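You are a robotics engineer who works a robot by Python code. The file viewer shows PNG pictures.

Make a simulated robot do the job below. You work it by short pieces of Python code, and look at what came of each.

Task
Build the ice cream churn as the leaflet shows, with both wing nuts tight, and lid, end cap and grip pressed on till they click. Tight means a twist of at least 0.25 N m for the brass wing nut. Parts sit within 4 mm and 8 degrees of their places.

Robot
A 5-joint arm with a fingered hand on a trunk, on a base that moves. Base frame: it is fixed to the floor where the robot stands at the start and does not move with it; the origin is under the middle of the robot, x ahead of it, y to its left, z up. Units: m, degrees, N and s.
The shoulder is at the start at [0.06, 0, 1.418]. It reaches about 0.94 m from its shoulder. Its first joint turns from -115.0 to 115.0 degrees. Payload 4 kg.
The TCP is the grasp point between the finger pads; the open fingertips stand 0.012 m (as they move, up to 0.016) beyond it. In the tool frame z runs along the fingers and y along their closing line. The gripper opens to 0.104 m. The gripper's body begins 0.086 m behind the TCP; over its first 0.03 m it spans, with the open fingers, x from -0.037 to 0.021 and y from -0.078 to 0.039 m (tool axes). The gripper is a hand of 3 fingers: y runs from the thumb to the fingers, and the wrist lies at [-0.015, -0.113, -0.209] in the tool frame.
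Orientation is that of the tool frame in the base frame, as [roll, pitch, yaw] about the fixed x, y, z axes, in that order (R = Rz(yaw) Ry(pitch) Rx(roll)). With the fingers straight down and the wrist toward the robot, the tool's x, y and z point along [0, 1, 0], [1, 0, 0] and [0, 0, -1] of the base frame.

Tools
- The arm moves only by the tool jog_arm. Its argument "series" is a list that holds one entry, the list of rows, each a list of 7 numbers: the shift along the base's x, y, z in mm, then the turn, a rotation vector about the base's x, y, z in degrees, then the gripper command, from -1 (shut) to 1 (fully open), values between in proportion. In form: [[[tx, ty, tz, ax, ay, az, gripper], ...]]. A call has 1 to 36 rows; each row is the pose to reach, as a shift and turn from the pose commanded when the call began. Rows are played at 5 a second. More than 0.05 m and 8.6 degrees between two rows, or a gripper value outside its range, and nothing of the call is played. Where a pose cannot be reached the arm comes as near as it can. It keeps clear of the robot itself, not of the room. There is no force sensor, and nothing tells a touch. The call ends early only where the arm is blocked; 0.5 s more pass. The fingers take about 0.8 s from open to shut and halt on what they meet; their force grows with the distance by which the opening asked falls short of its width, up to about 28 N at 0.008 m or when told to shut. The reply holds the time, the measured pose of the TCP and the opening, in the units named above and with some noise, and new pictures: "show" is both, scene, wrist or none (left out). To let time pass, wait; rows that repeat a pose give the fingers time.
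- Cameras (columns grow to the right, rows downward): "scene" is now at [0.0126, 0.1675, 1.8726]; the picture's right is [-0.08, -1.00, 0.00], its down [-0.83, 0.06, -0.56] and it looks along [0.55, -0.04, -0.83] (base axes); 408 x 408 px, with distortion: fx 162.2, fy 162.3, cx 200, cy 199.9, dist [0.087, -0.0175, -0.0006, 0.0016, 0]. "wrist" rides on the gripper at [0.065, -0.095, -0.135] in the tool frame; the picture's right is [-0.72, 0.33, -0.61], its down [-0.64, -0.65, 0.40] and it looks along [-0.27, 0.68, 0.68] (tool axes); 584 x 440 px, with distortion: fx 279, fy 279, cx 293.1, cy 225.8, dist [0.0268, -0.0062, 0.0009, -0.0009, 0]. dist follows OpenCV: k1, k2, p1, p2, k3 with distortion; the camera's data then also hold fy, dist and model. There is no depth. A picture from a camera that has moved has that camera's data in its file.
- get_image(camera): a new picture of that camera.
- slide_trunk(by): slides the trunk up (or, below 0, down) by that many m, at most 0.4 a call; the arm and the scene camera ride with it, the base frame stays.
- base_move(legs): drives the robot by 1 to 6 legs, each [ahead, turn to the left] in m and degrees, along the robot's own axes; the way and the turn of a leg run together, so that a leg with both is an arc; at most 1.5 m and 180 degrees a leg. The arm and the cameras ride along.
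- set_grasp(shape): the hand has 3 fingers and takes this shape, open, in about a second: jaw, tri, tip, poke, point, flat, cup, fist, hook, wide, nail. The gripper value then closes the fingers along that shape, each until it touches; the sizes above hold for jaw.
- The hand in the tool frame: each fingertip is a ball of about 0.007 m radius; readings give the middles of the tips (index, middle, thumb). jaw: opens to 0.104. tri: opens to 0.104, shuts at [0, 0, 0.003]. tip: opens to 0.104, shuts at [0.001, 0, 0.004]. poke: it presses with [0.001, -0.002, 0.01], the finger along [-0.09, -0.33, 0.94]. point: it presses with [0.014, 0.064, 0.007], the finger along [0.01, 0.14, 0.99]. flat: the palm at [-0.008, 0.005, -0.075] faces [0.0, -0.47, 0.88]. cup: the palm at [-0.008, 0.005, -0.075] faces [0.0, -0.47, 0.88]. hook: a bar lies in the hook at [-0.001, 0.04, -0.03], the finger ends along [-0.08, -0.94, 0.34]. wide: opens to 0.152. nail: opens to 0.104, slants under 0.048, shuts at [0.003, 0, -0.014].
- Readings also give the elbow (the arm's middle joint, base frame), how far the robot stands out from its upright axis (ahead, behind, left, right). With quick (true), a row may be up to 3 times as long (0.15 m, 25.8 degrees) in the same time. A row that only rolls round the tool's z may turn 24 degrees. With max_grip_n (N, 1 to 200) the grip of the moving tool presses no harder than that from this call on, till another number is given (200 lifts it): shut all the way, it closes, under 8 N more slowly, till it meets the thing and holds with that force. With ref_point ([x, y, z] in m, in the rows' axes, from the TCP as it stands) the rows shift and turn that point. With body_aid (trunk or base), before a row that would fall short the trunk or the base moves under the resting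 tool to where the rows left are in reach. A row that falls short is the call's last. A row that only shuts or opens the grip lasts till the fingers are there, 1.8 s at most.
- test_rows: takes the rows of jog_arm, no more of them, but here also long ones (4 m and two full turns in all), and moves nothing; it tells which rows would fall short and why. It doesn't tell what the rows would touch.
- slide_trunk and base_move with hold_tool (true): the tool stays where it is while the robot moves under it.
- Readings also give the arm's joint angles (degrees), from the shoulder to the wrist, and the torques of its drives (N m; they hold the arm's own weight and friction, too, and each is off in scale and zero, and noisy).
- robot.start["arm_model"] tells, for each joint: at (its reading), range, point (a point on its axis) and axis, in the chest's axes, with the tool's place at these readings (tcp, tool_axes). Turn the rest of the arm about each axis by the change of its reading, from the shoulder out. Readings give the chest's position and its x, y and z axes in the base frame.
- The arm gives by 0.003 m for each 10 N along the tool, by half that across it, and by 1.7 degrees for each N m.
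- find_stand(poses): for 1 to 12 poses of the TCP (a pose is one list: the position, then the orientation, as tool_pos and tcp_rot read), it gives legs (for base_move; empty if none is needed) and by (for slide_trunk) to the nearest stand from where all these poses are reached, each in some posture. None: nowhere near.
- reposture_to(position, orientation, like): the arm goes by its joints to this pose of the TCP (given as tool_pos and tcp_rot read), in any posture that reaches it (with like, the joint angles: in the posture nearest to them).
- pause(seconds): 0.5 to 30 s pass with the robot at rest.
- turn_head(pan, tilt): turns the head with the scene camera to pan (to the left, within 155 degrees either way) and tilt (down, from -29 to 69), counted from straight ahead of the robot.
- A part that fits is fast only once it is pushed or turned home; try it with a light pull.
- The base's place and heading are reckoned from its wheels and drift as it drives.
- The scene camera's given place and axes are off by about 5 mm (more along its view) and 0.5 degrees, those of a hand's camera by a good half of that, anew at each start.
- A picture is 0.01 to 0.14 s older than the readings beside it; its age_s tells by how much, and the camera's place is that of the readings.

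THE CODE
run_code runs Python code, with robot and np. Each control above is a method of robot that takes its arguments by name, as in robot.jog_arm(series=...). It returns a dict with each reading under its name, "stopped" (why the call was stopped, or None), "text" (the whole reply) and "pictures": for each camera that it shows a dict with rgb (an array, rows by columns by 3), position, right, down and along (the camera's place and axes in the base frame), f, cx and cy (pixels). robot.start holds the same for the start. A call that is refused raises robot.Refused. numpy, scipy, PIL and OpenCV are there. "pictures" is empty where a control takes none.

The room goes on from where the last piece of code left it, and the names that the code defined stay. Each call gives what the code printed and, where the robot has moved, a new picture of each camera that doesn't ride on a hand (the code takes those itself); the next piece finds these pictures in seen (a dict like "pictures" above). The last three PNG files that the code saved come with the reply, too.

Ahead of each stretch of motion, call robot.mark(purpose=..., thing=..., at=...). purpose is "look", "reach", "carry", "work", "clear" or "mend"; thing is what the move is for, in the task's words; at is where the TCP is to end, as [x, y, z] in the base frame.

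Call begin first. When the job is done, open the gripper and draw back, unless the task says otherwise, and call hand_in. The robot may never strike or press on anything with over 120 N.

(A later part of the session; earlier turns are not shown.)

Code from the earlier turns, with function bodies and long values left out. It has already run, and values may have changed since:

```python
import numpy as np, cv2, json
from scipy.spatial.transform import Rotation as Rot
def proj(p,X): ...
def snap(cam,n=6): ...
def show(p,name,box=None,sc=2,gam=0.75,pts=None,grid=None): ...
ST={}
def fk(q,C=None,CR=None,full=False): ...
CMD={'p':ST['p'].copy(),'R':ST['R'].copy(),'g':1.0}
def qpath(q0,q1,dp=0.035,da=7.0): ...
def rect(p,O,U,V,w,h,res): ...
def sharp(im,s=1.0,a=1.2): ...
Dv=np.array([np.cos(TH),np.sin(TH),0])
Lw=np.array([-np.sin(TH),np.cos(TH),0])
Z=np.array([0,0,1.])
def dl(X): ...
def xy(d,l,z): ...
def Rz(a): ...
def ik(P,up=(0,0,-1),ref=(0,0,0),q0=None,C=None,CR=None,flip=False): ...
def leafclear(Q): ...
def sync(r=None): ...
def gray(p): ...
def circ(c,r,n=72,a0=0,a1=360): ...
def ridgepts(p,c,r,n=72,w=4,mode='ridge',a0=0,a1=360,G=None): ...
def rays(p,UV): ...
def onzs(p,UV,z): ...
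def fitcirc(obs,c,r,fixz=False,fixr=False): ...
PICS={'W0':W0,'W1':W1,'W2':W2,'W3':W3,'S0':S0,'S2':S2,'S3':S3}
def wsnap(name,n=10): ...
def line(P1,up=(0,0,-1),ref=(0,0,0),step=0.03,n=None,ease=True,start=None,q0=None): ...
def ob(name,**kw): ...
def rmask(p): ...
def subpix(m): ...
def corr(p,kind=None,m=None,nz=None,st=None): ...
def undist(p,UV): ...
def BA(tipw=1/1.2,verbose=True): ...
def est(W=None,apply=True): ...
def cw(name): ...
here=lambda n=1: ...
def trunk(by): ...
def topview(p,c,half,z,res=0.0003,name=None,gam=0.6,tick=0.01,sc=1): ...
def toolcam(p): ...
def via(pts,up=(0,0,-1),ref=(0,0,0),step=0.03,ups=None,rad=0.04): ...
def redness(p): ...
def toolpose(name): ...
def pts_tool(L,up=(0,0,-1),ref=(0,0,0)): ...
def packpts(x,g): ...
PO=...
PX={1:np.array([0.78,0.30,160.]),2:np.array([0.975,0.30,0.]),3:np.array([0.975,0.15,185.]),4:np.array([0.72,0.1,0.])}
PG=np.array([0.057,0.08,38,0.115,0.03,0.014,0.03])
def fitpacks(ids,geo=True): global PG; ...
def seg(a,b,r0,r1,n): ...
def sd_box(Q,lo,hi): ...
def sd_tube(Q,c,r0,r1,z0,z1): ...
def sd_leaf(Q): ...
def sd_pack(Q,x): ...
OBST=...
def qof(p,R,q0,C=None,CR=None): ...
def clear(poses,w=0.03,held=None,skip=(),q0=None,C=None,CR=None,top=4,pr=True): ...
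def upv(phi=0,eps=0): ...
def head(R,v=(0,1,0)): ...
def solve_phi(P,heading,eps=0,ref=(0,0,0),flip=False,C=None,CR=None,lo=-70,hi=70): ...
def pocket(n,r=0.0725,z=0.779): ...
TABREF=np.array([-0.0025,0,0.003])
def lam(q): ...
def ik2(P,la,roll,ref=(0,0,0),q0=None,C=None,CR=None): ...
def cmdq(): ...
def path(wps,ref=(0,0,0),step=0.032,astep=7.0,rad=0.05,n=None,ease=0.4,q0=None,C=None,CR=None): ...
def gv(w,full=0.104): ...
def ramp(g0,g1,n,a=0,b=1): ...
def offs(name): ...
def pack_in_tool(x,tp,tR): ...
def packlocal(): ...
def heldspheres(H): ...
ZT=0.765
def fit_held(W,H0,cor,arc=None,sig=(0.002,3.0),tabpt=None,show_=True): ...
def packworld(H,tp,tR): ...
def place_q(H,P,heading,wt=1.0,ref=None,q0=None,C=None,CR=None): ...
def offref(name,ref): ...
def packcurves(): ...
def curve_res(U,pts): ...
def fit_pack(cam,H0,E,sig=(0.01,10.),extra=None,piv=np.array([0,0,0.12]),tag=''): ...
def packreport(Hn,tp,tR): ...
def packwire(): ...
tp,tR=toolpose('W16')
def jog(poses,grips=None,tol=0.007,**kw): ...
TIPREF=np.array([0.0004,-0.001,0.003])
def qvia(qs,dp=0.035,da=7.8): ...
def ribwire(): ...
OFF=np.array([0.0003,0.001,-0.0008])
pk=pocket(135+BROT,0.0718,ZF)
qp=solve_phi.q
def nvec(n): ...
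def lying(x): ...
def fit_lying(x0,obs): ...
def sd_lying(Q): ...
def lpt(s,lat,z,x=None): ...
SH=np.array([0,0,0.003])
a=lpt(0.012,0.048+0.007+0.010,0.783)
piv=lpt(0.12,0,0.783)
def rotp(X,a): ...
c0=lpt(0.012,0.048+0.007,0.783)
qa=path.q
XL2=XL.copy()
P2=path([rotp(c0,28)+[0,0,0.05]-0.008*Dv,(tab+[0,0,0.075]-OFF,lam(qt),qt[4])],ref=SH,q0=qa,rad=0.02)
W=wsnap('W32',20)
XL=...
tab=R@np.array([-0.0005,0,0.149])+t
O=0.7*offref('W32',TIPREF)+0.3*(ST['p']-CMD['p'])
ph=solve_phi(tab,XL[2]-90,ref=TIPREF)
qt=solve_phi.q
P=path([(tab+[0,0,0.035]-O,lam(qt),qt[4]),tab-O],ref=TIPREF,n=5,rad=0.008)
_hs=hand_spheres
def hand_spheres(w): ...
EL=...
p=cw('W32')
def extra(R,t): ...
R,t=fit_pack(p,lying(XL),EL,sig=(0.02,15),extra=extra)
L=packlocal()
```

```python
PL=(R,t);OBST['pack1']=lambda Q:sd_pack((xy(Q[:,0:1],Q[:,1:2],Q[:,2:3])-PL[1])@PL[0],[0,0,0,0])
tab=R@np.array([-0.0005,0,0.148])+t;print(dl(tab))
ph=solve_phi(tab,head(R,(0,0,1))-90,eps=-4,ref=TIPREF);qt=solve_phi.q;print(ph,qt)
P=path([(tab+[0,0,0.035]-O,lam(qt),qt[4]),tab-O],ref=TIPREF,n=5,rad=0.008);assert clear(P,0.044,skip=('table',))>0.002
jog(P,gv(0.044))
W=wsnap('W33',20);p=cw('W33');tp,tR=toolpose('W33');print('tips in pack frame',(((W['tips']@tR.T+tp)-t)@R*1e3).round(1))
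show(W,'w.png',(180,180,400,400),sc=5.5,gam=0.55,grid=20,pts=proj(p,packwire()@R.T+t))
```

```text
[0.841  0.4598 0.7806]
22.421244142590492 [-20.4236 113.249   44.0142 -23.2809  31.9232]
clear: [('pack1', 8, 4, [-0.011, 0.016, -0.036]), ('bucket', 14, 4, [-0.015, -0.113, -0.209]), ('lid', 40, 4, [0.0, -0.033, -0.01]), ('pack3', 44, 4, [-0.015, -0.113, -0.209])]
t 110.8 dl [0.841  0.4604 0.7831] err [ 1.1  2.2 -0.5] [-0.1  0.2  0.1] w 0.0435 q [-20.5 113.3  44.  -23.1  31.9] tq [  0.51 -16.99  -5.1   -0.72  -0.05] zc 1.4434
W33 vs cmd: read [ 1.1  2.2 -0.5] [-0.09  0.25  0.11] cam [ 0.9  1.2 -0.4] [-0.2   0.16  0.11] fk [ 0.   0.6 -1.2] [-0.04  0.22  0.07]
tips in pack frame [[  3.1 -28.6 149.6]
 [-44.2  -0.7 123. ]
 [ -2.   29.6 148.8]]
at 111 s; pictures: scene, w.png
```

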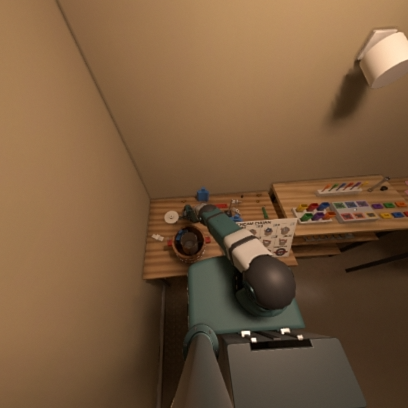

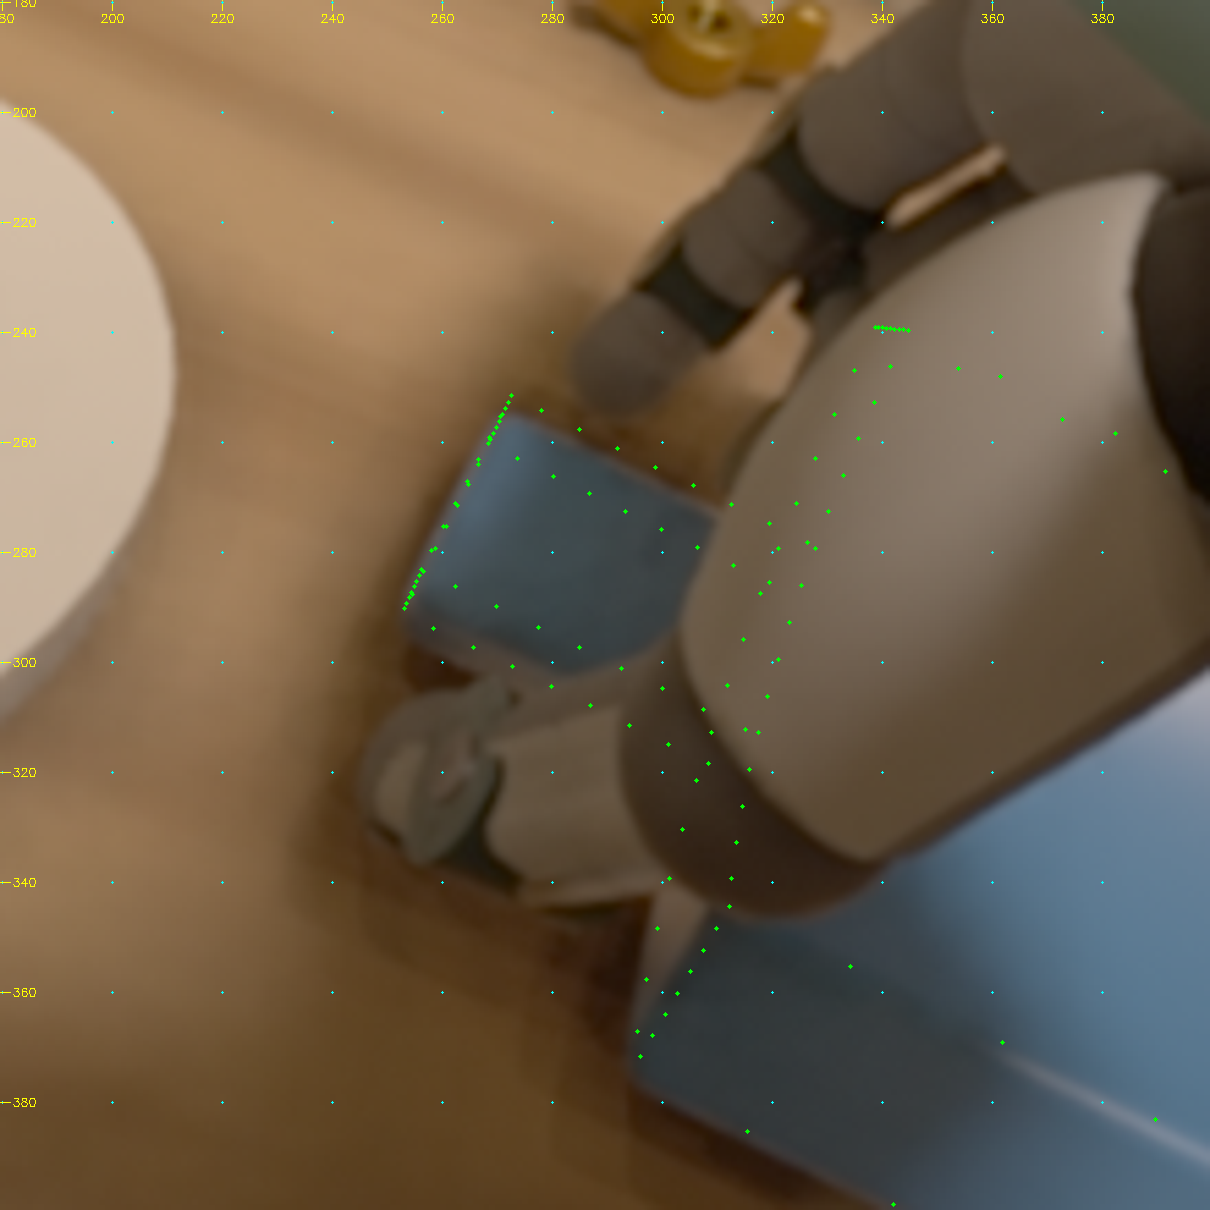

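```python
E33=dict(Vim=[(276,255),(292,263.5),(308,272)],Ti=[(266,262),(257,281)],vop=[(300,380),(320,389.5),(338,398.5)],to=[(294.5,365),(297,350)])
def extra(R,t):
    c=t-R[:,0]*(PG[0]+PG[1])/2;return [(c[2]-ZT-PG[1])/0.0003,R[2,2]/0.003,(np.degrees(R[2,1])+9)/0.7]
R,t=fit_pack(p,PL,E33,sig=(0.01,3),extra=extra);PL=(R,t);print('tips in pack frame',(((W['tips']@tR.T+tp)-t)@R*1e3).round(1))
tab=R@np.array([-0.0005,0,0.148])+t;O=offref('W33',TIPREF);print(dl(tab),(tab-O-CMD['p']-CMD['R']@TIPREF)*1e3)
P=path([tab-O],ref=TIPREF,n=1)
jog(P+P+P,[gv(0.044),gv(0.044),-1],max_grip_n=6);print(ST['fingertips'])
W=wsnap('W34',20);p=cw('W34')
show(W,'w.png',(180,180,400,400),sc=5.5,gam=0.55,grid=20,pts=proj(p,packwire()@R.T+t))
```

```text
fit [ 0.5  0.  -2.9] [-0.5 -0.5 -0. ] sd [0.3 0.3 0.4] [0.3 0.6 0.5] rms 0.64
tips in pack frame [[  0.3 -28.6 149.4]
 [-47.2  -1.3 122.5]
 [ -5.4  29.6 148.6]]
[0.8414 0.4599 0.7776] [ 0.7787 -1.3268 -2.9496]
t 112.9 dl [0.8414 0.4562 0.7795] err [-0.4 -0.7 -1.1] [-0.   0.1 -0.1] w 0.0246 q [-20.3 114.3  42.5 -22.6  32.1] tq [  0.38 -16.81  -5.02  -0.65  -0.06] zc 1.4434
[[0.0003, 0.0188, 0.0045], [-0.0079, -0.0026, -0.0507], [-0.0006, -0.0194, 0.0027]]
W34 vs cmd: read [-0.4 -0.7 -1.1] [-0.02  0.13 -0.1 ] cam [ 0.5 -0.4 -1.4] [ 0.04  0.12 -0.01] fk [-0.8 -0.2 -1.8] [ 0.11  0.22 -0.14]
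at 113 s; pictures: scene, w.png
```

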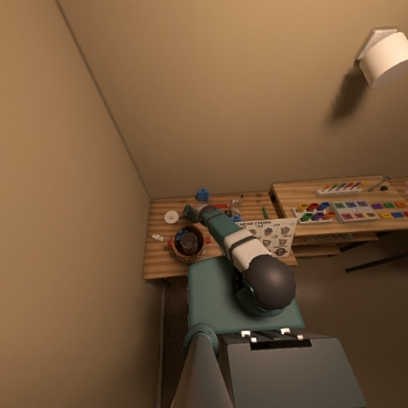

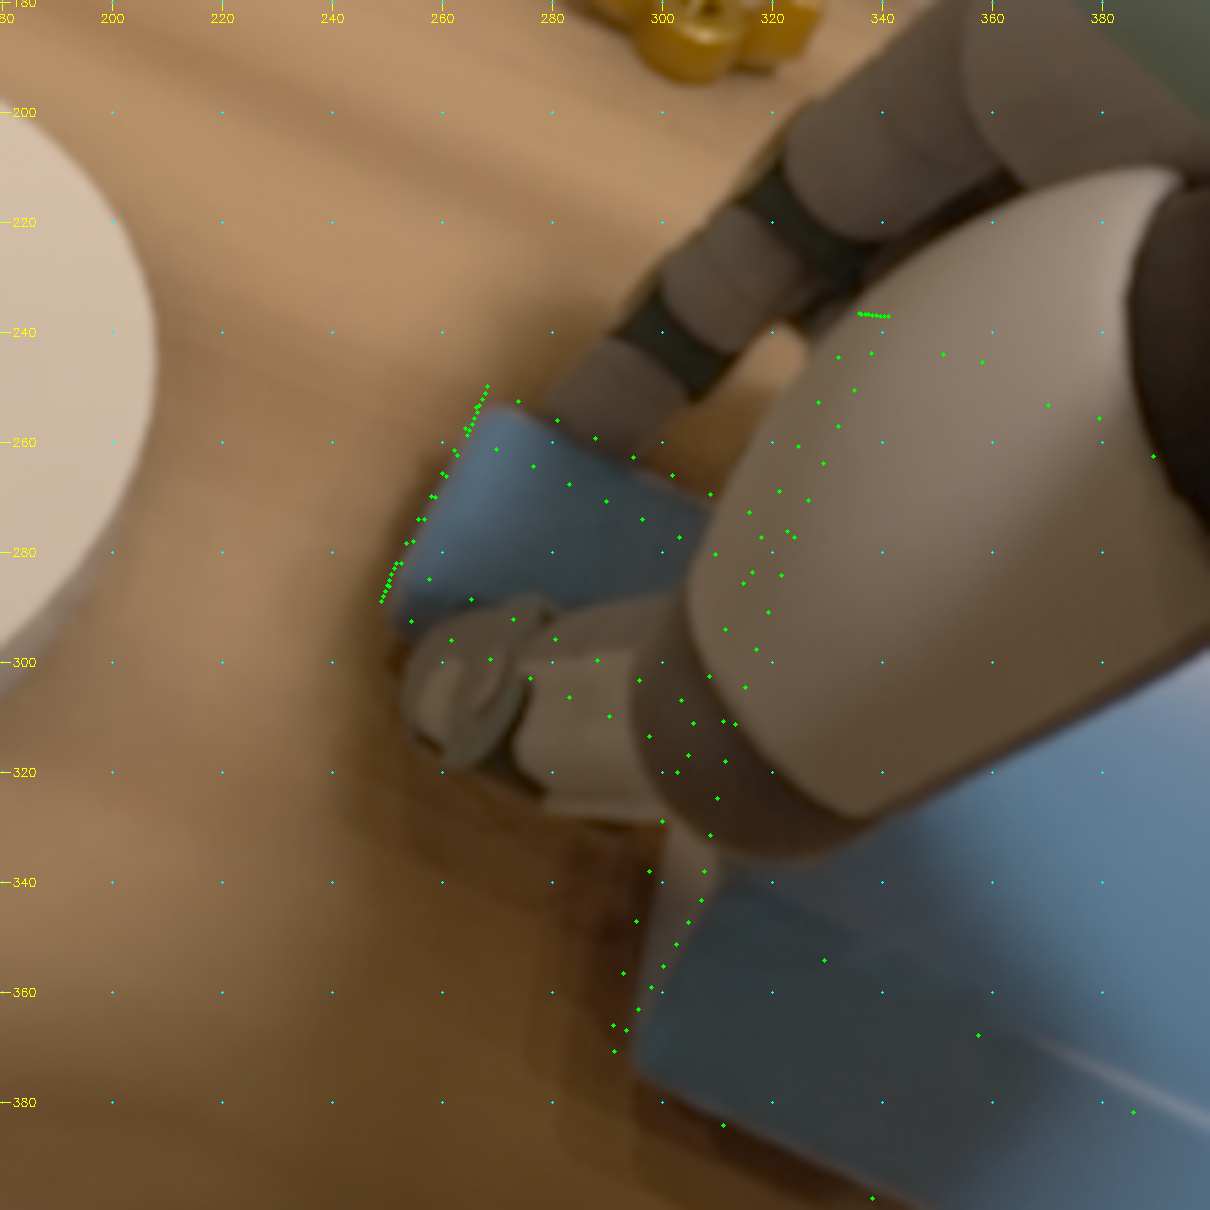

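```python
hp=head(R,(0,0,1));u_=nvec(hp);pv=t+R[:,0]*0.0105;pv=np.array([pv[0],pv[1],ZT])-0.0*u_
tp,tR=toolpose('W34');pin=tp+tR@TIPREF;O=offref('W34',TIPREF)
rel=pin-pv;axr=np.cross(u_,Z)
def arcpose(a,hd,eps=0,dz=0):
    X=pv+Rot.from_rotvec(axr*np.radians(a)).apply(rel)+[0,0,dz]
    solve_phi(X-O,hd,eps=eps,ref=TIPREF);return fk(solve_phi.q)
print(dl(pv),dl(pv+Rot.from_rotvec(axr*np.radians(90)).apply(rel)))
P=[arcpose(a,hp-90,eps=-4+a/10) for a in(3,8,15,23,31,37,40)]
jog(P,-1);print(ST['fingertips'])
W=wsnap('W35',20);p=cw('W35')
Ra=Rot.from_rotvec(axr*np.radians(40)).as_matrix()
show(W,'w.png',(160,180,420,440),sc=5,gam=0.55,grid=20,pts=proj(p,(packwire()@R.T+t-pv)@Ra.T+pv))
```

```text
[0.8284 0.3125 0.765 ] [0.8257 0.3012 0.9113]
t 114.8 dl [0.8368 0.4168 0.8715] err [-0.5  1.2 -0.5] [ 0.2  0.1 -0.2] w 0.0234 q [-17.   91.4  73.  -24.6  27.7] tq [  0.46 -19.36  -4.32  -0.66  -0.07] zc 1.4434
[[0.0002, 0.0197, 0.0037], [-0.0079, -0.0028, -0.0587], [-0.0006, -0.0194, 0.0027]]
W35 vs cmd: read [-0.5  1.2 -0.5] [ 0.21  0.13 -0.2 ] cam [-1.1  0.8 -0.1] [ 0.08  0.01 -0.02] fk [-1.   0.9 -1.3] [ 0.17  0.15 -0.13]
at 115 s; pictures: scene, w.png
```

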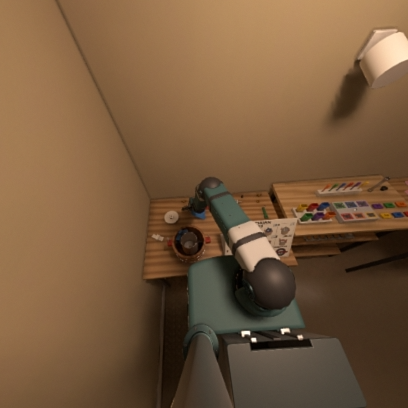

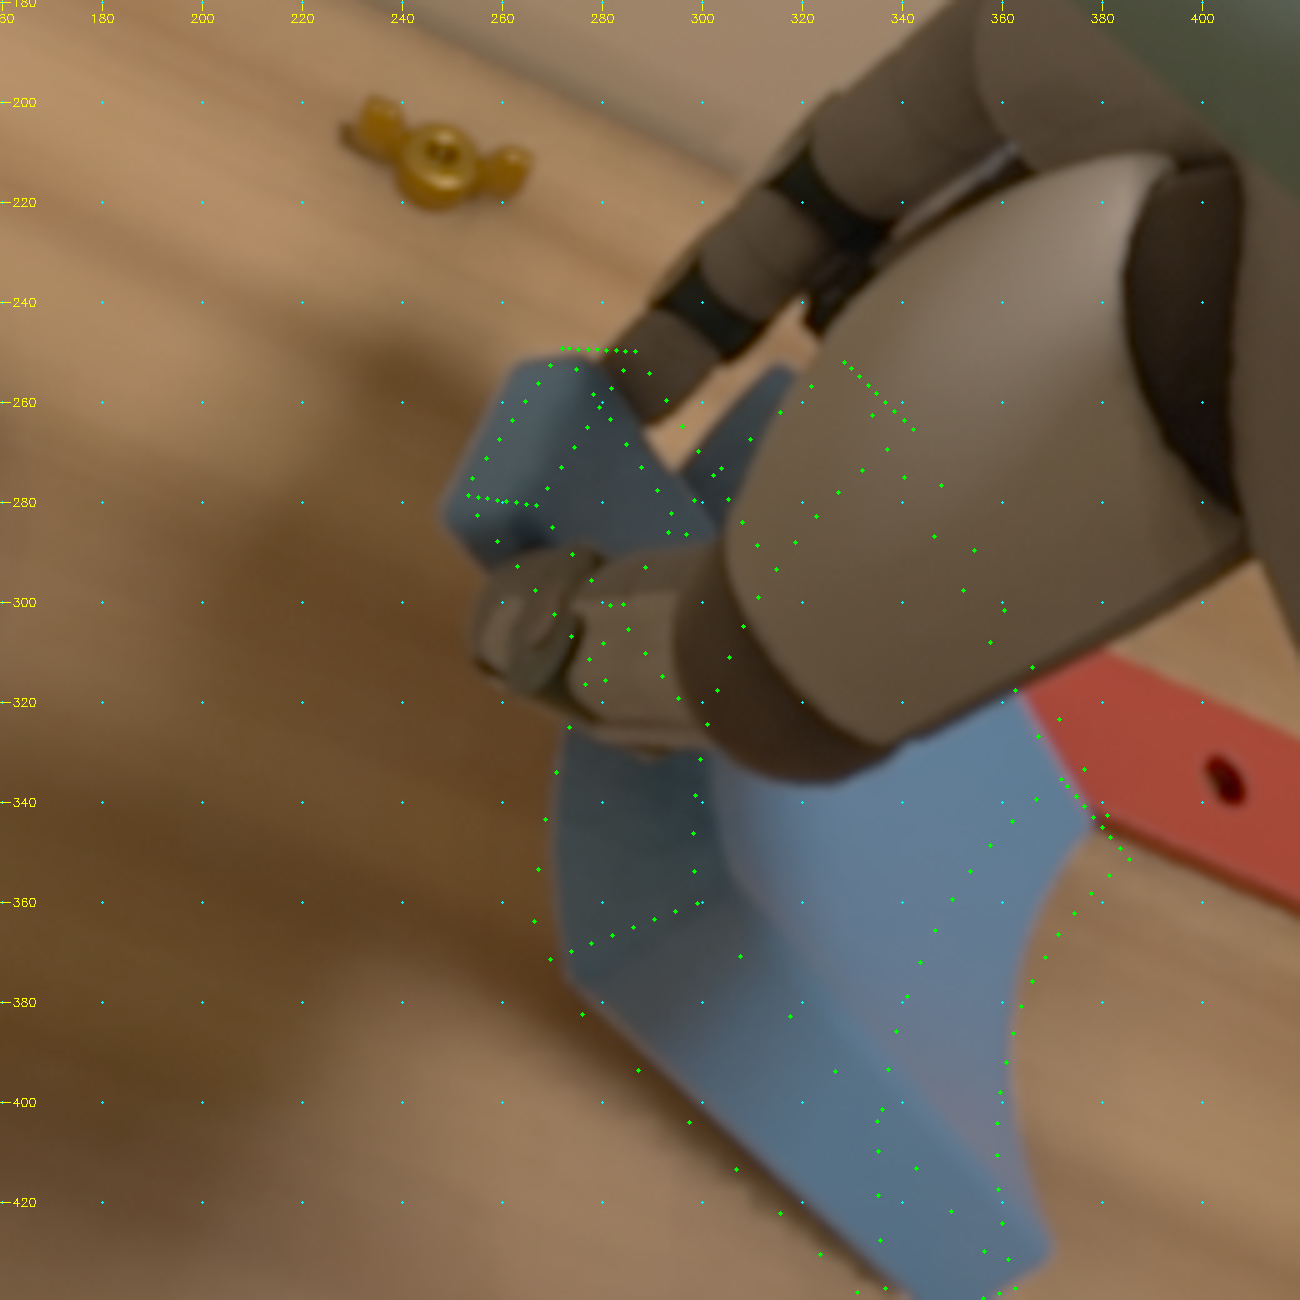

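```python
P=[arcpose(a,hp-90+(a-40)*0.1) for a in(44,52,61,70,79,87)]
qa=solve_phi.q
X=xy(0.805,0.298,ZT+0.148+0.006)
P+=path([(X-O,lam(qp),qp[4])],ref=TIPREF,q0=qa,step=0.012,astep=4)
jog(P,-1);print(ST['fingertips'])
W=wsnap('W36',20);p=cw('W36')
tp,tR=toolpose('W36');H=pack_in_tool([0.805,0.298,head(tR)+90,ZT+0.006],tp,tR)
show(W,'w.png',(100,160,360,420),sc=5,gam=0.55,grid=20,pts=proj(toolcam(W),packwire()[::2]@H[0].T+H[1]))
```

```text
t 117.0 dl [0.8055 0.2987 0.9239] err [0.2 0.6 0.5] [ 0.   0.1 -0. ] w 0.0216 q [ -7.6  78.1  92.8 -27.8  -2.2] tq [  0.41 -17.4   -3.25  -0.53  -0.02] zc 1.4434
[[0.0007, 0.0122, 0.0024], [-0.0079, -0.0028, -0.0587], [0.0012, -0.011, 0.001]]
W36 vs cmd: read [0.2 0.6 0.5] [ 0.04  0.09 -0.04] cam [-0.3  1.5  0.9] [ 0.19 -0.06 -0.03] fk [-0.6 -0.1 -0.6] [ 0.12  0.11 -0.16]
at 117 s; pictures: scene, w.png
```

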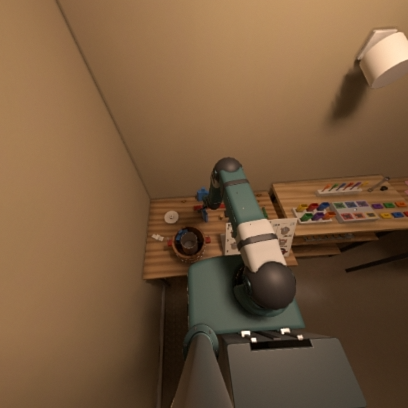

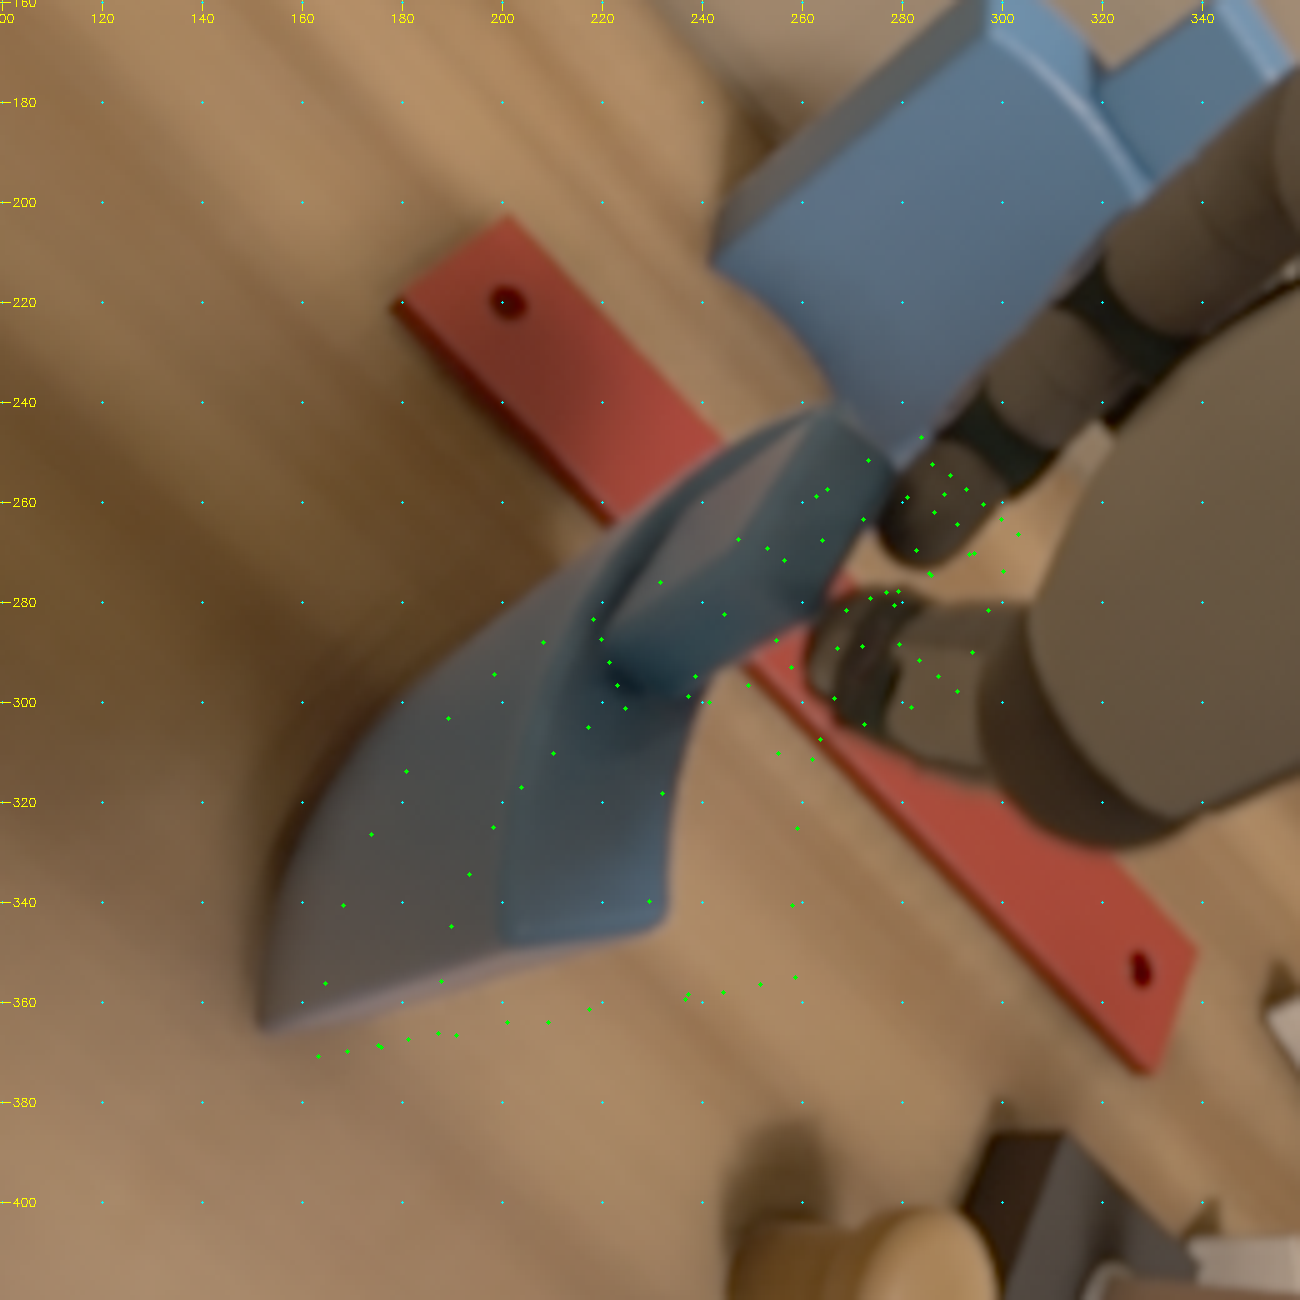

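```python
Wn=snap('wrist',10);print(np.abs(Wn['rgb']-W['rgb']).mean(2)[230:380,130:260].max())
PX[1]=np.array([0.81,0.313,98.]);OBST['pack1']=lambda Q:sd_pack(Q,PX[1])
E36=dict(bo=[(152.5,350),(158,328),(170,309),(183,296)],vop=[(160,364),(180,357.5),(196,351.5)],tep=[(210,348.5),(228,346)],ti=[(233,335),(234.5,315),(239,299)],Vip=[(245,292.5),(260,284.5)],Ti=[(267,274),(274,261)],Tem=[(270,244.5),(276,250)],to=[(200,335),(205,310),(215,283),(230,262),(250,245.5)],sm=[(195,286),(215,269.5)])
def worldH(x): return np.c_[Dv,Lw,Z]@Rz(x[2]),xy(x[0],x[1],ZT if len(x)<4 else x[3])
Hw=fit_pack(p,worldH(PX[1]),E36,sig=(0.02,15));print(packworld(Hw,np.zeros(3),np.eye(3)))
up_=lambda R,t:[(t[2]-ZT)/0.0005,R[0,2]/0.003,R[1,2]/0.003]
Hw=fit_pack(p,Hw,E36,sig=(0.02,15),extra=up_);a,n_,_=packworld(Hw,np.zeros(3),np.eye(3));PX[1]=np.array([a[0],a[1],n_]);print(PX[1])
tp,tR=toolpose('W36');print('tips in pack frame',(((W['tips']@tR.T+tp)-Hw[1])@Hw[0]*1e3).round(1))
show(W,'w.png',(130,220,310,390),sc=7,gam=0.55,pts=proj(p,packwire()@Hw[0].T+Hw[1]))
```

```text
4.25
 fit [-9.7  4.5  4. ] [-3.2  0.3 -1.2] sd [0.4 0.3 0.9] [0.2 0.4 0.3] rms 0.93
(array([0.8005, 0.3083, 0.7691]), np.float64(96.80539860174405), (np.float64(-0.4783940302461191), np.float64(3.2014349841714966)))
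 fit [ 1.1 -1.1 -3.2] [ 0.4 -0.   0.5] sd [0.3 0.3 0.7] [0.2 0.2 0.3] rms 3.07
[ 0.8017  0.3084 97.2626]
tips in pack frame [[-15.9 -14.3 155.4]
 [-26.5   0.6 216.2]
 [-15.9   9.  156.8]]
at 117 s; pictures: w.png
```

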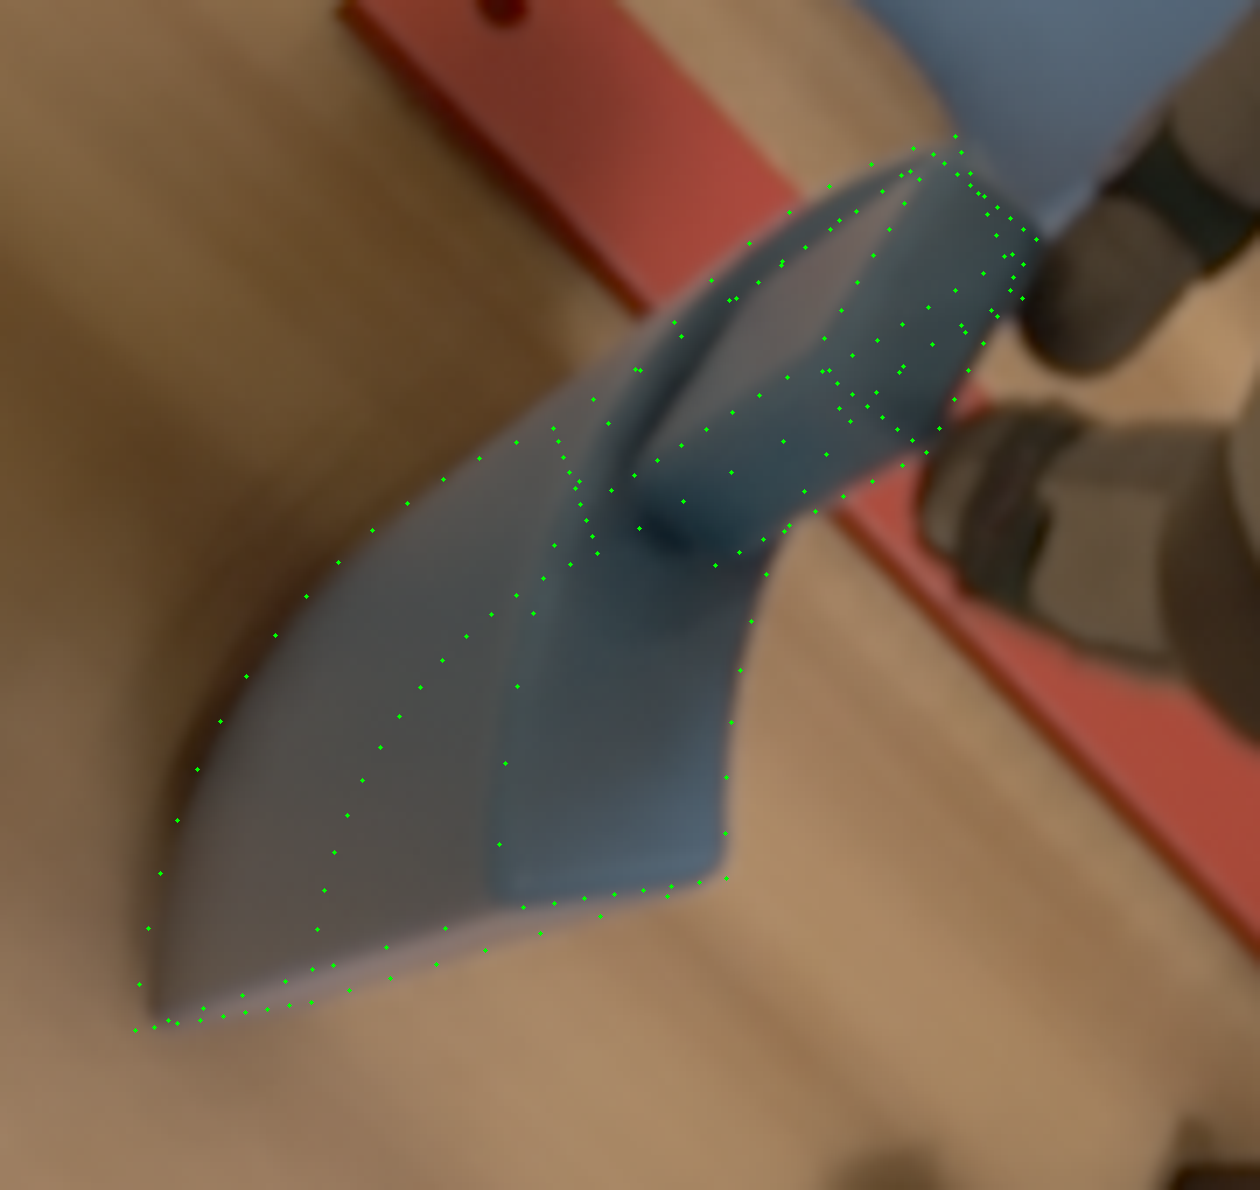

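```python
g1=xy(PX[1][0],PX[1][1],0.9145)
O=0.6*offref('W36',TIPREF)+0.4*(ST['p']-CMD['p'])
robot.mark(purpose='reach',thing='ice pack',at=list(map(float,g1)))
P=here(1)+path([g1-O],ref=TIPREF,n=2)
jog(P,gv(0.046))
W=wsnap('W37',20);p=cw('W37');tp,tR=toolpose('W37');print('tips in pack frame',(((W['tips']@tR.T+tp)-Hw[1])@Hw[0]*1e3).round(1))
show(W,'w.png',(150,220,330,400),sc=7,gam=0.55,grid=10,pts=proj(p,packwire()[::2]@Hw[0].T+Hw[1]))
```

```text
t 118.9 dl [0.8028 0.3073 0.9154] err [-0.3  0.3 -1.4] [ 0.2  0.3 -0.3] w 0.0464 q [ -8.6  79.3  91.8 -27.9  -2. ] tq [  0.22 -17.67  -3.02  -0.63  -0.02] zc 1.4434
W37 vs cmd: read [-0.3  0.3 -1.4] [ 0.15  0.28 -0.32] cam [ 1.2 -0.6 -0.5] [ 0.14  0.07 -0.18] fk [-0.5  0.3 -1.6] [ 0.24  0.2  -0.29]
tips in pack frame [[ -8.  -32.4 146.3]
 [-19.5   0.9 197. ]
 [-10.1  27.9 147.1]]
at 119 s; pictures: scene, w.png
```

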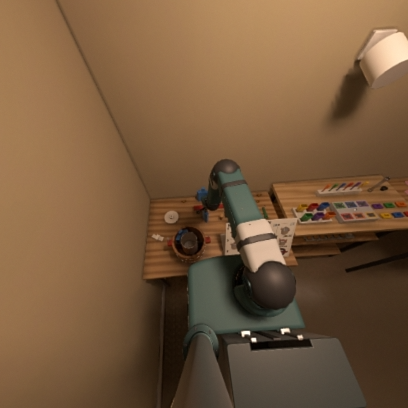

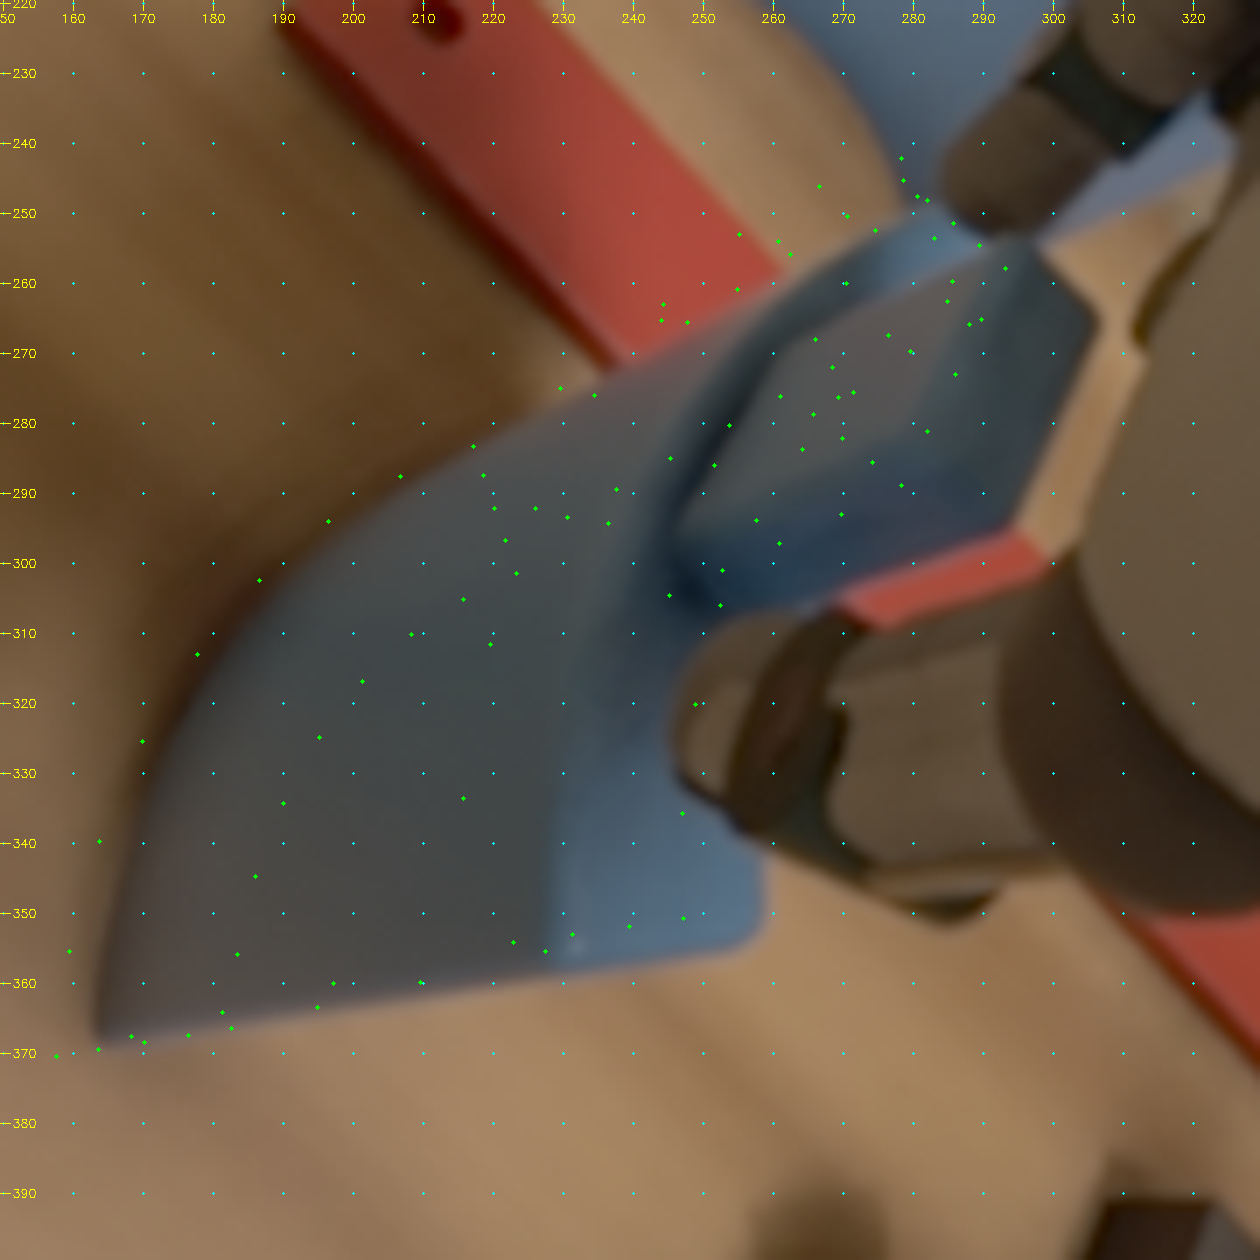

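```python
PO[1]={'W37':dict(top=(228.5,358.5),tip=(258.5,354.5),bop=(162.5,369),Tom=(295,252.5),Tim=(307,265),Tip=(294,295),tom=(283,248))}
fitpacks([1],geo=False);Hw=worldH(PX[1]);print('tips in pack frame',(((W['tips']@tR.T+tp)-Hw[1])@Hw[0]*1e3).round(1))
g1=xy(PX[1][0],PX[1][1],0.9135);O=offref('W37',TIPREF);print((g1-O-CMD['p']-CMD['R']@TIPREF)*1e3)
show(W,'w0.png',(150,220,330,400),sc=5,gam=0.55,pts=proj(p,packwire()@Hw[0].T+Hw[1]))
P=path([g1-O],ref=TIPREF,n=1)
jog(P+P+P,[gv(0.046),gv(0.046),-1],max_grip_n=7);print(ST['fingertips'])
f=np.array(ST['fingertips']);assert abs(f[0,0]-f[2,0])<0.0035 and ST['width']>0.02
H=pack_in_tool(PX[1],CMD['p']+O,CMD['R'])
robot.mark(purpose='carry',thing='ice pack',at=list(map(float,xy(pk[0],pk[1],0.93))))
jog(path([CMD['p']+[0,0,0.015]],n=2),-1);print(ST['fingertips'])
W=wsnap('W38',20)
show(W,'w.png',(150,220,330,400),sc=7,gam=0.55,grid=10,pts=proj(toolcam(W),packwire()[::2]@H[0].T+H[1]))
```

```text
{1: array([ 0.8056,  0.3052, 96.6171]), 2: array([ 0.9708,  0.2993, -8.3155]), 3: array([ 0.6261,  0.4809, 43.6   ,  0.78  ]), 4: array([  0.7178,   0.0966, -11.8632])} [ 0.0606  0.0816 36.1265  0.1209  0.0248  0.0126  0.0394] rms 1.4912250983510773
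tips in pack frame [[  3.2 -28.8 147.5]
 [ -6.2   4.5 198.6]
 [  0.4  31.5 148.3]]
[ 1.6467 -2.3404  0.1632]
t 120.8 dl [0.8048 0.305  0.9152] err [-0.6 -0.1 -1.8] [ 0.2  0.3 -0.2] w 0.0263 q [ -8.4  79.3  91.5 -27.6  -2.2] tq [  0.4  -17.59  -3.29  -0.64  -0.05] zc 1.4433
[[-0.0002, 0.017, 0.0042], [-0.0089, -0.0036, -0.049], [0.0008, -0.0209, 0.003]]
t 121.7 dl [0.8054 0.3042 0.9295] err [-0.2 -1.  -2.5] [ 0.2  0.3 -0.2] w 0.0241 q [ -8.4  77.   93.5 -27.3  -2.2] tq [  0.42 -18.59  -4.02  -0.72  -0.05] zc 1.4434
[[-0.0002, 0.017, 0.0042], [-0.0091, -0.0041, -0.0567], [0.0008, -0.0209, 0.003]]
W38 vs cmd: read [-0.2 -1.  -2.5] [ 0.15  0.28 -0.2 ] cam [ 3.   0.4 -1. ] [ 0.11 -0.   -0.03] fk [-0.   0.3 -2.3] [ 0.13  0.22 -0.11]
at 122 s; pictures: scene, w0.png, w.png
```

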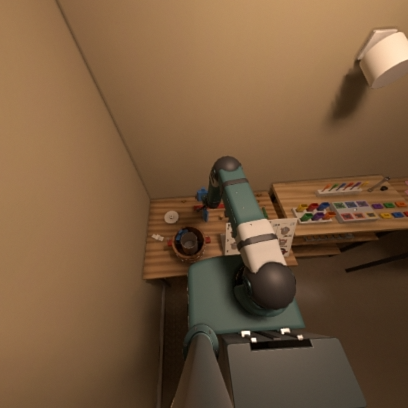

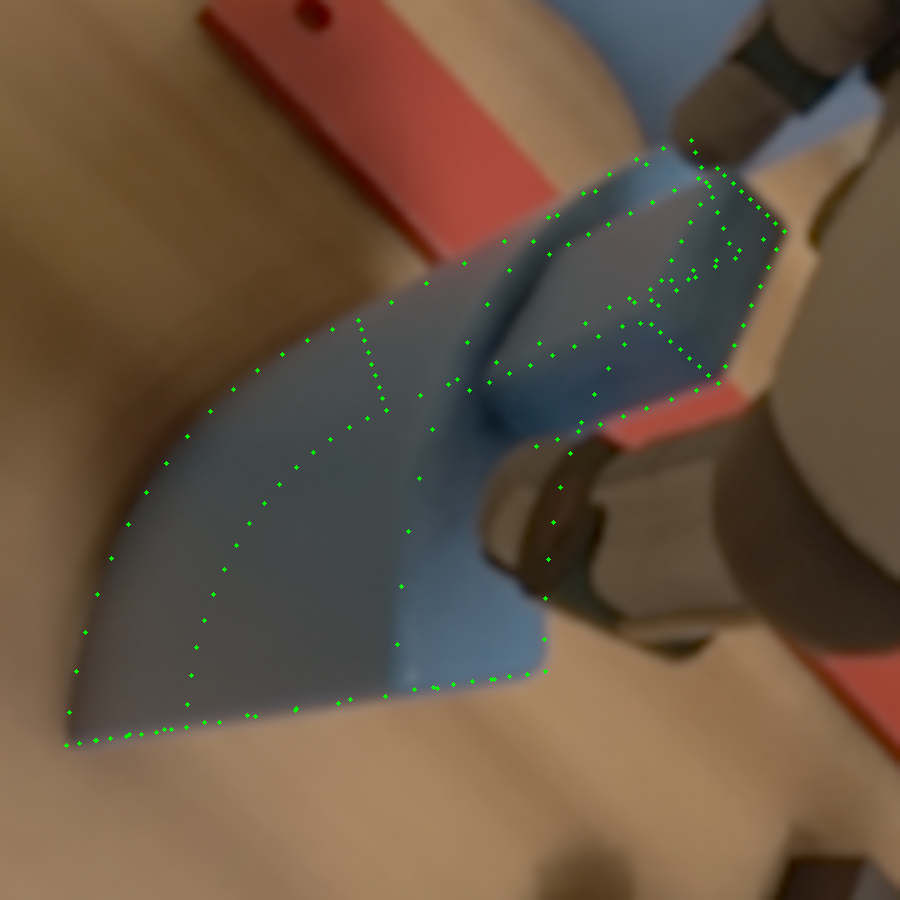

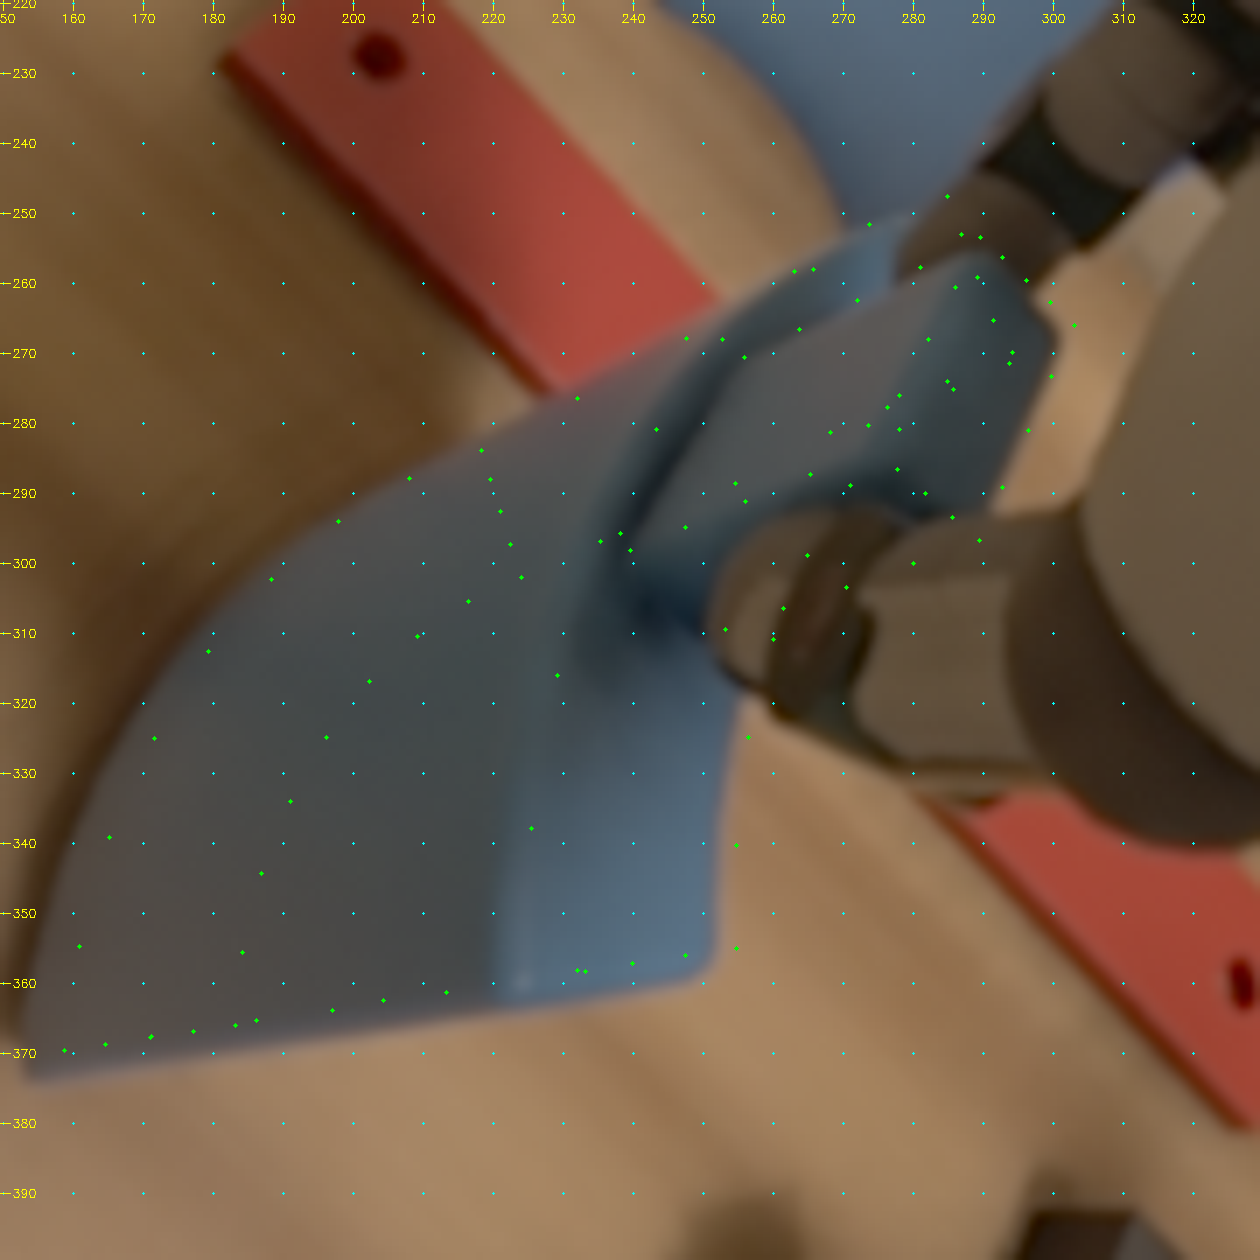

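```python
import inspect
W=PICS['W38'];cam=toolcam(W)
E=dict(bo=[(153,362),(160,335),(175,311),(195,295)],tep=[(230,363),(247,360)],ti=[(252,350),(254,328)])
show(W,'a.png',(130,220,350,400),5,0.7,pts=proj(cam,packwire()@H[0].T+H[1])[::3],grid=20)
show(W,'b.png',(130,220,350,400),5,0.7,grid=20)
print(TIPREF,TABREF,PG)
```

```text
[ 0.0004 -0.001   0.003 ] [-0.0025  0.      0.003 ] [ 0.0606  0.0816 36.1265  0.1209  0.0248  0.0126  0.0394]
at 122 s; pictures: a.png, b.png
```

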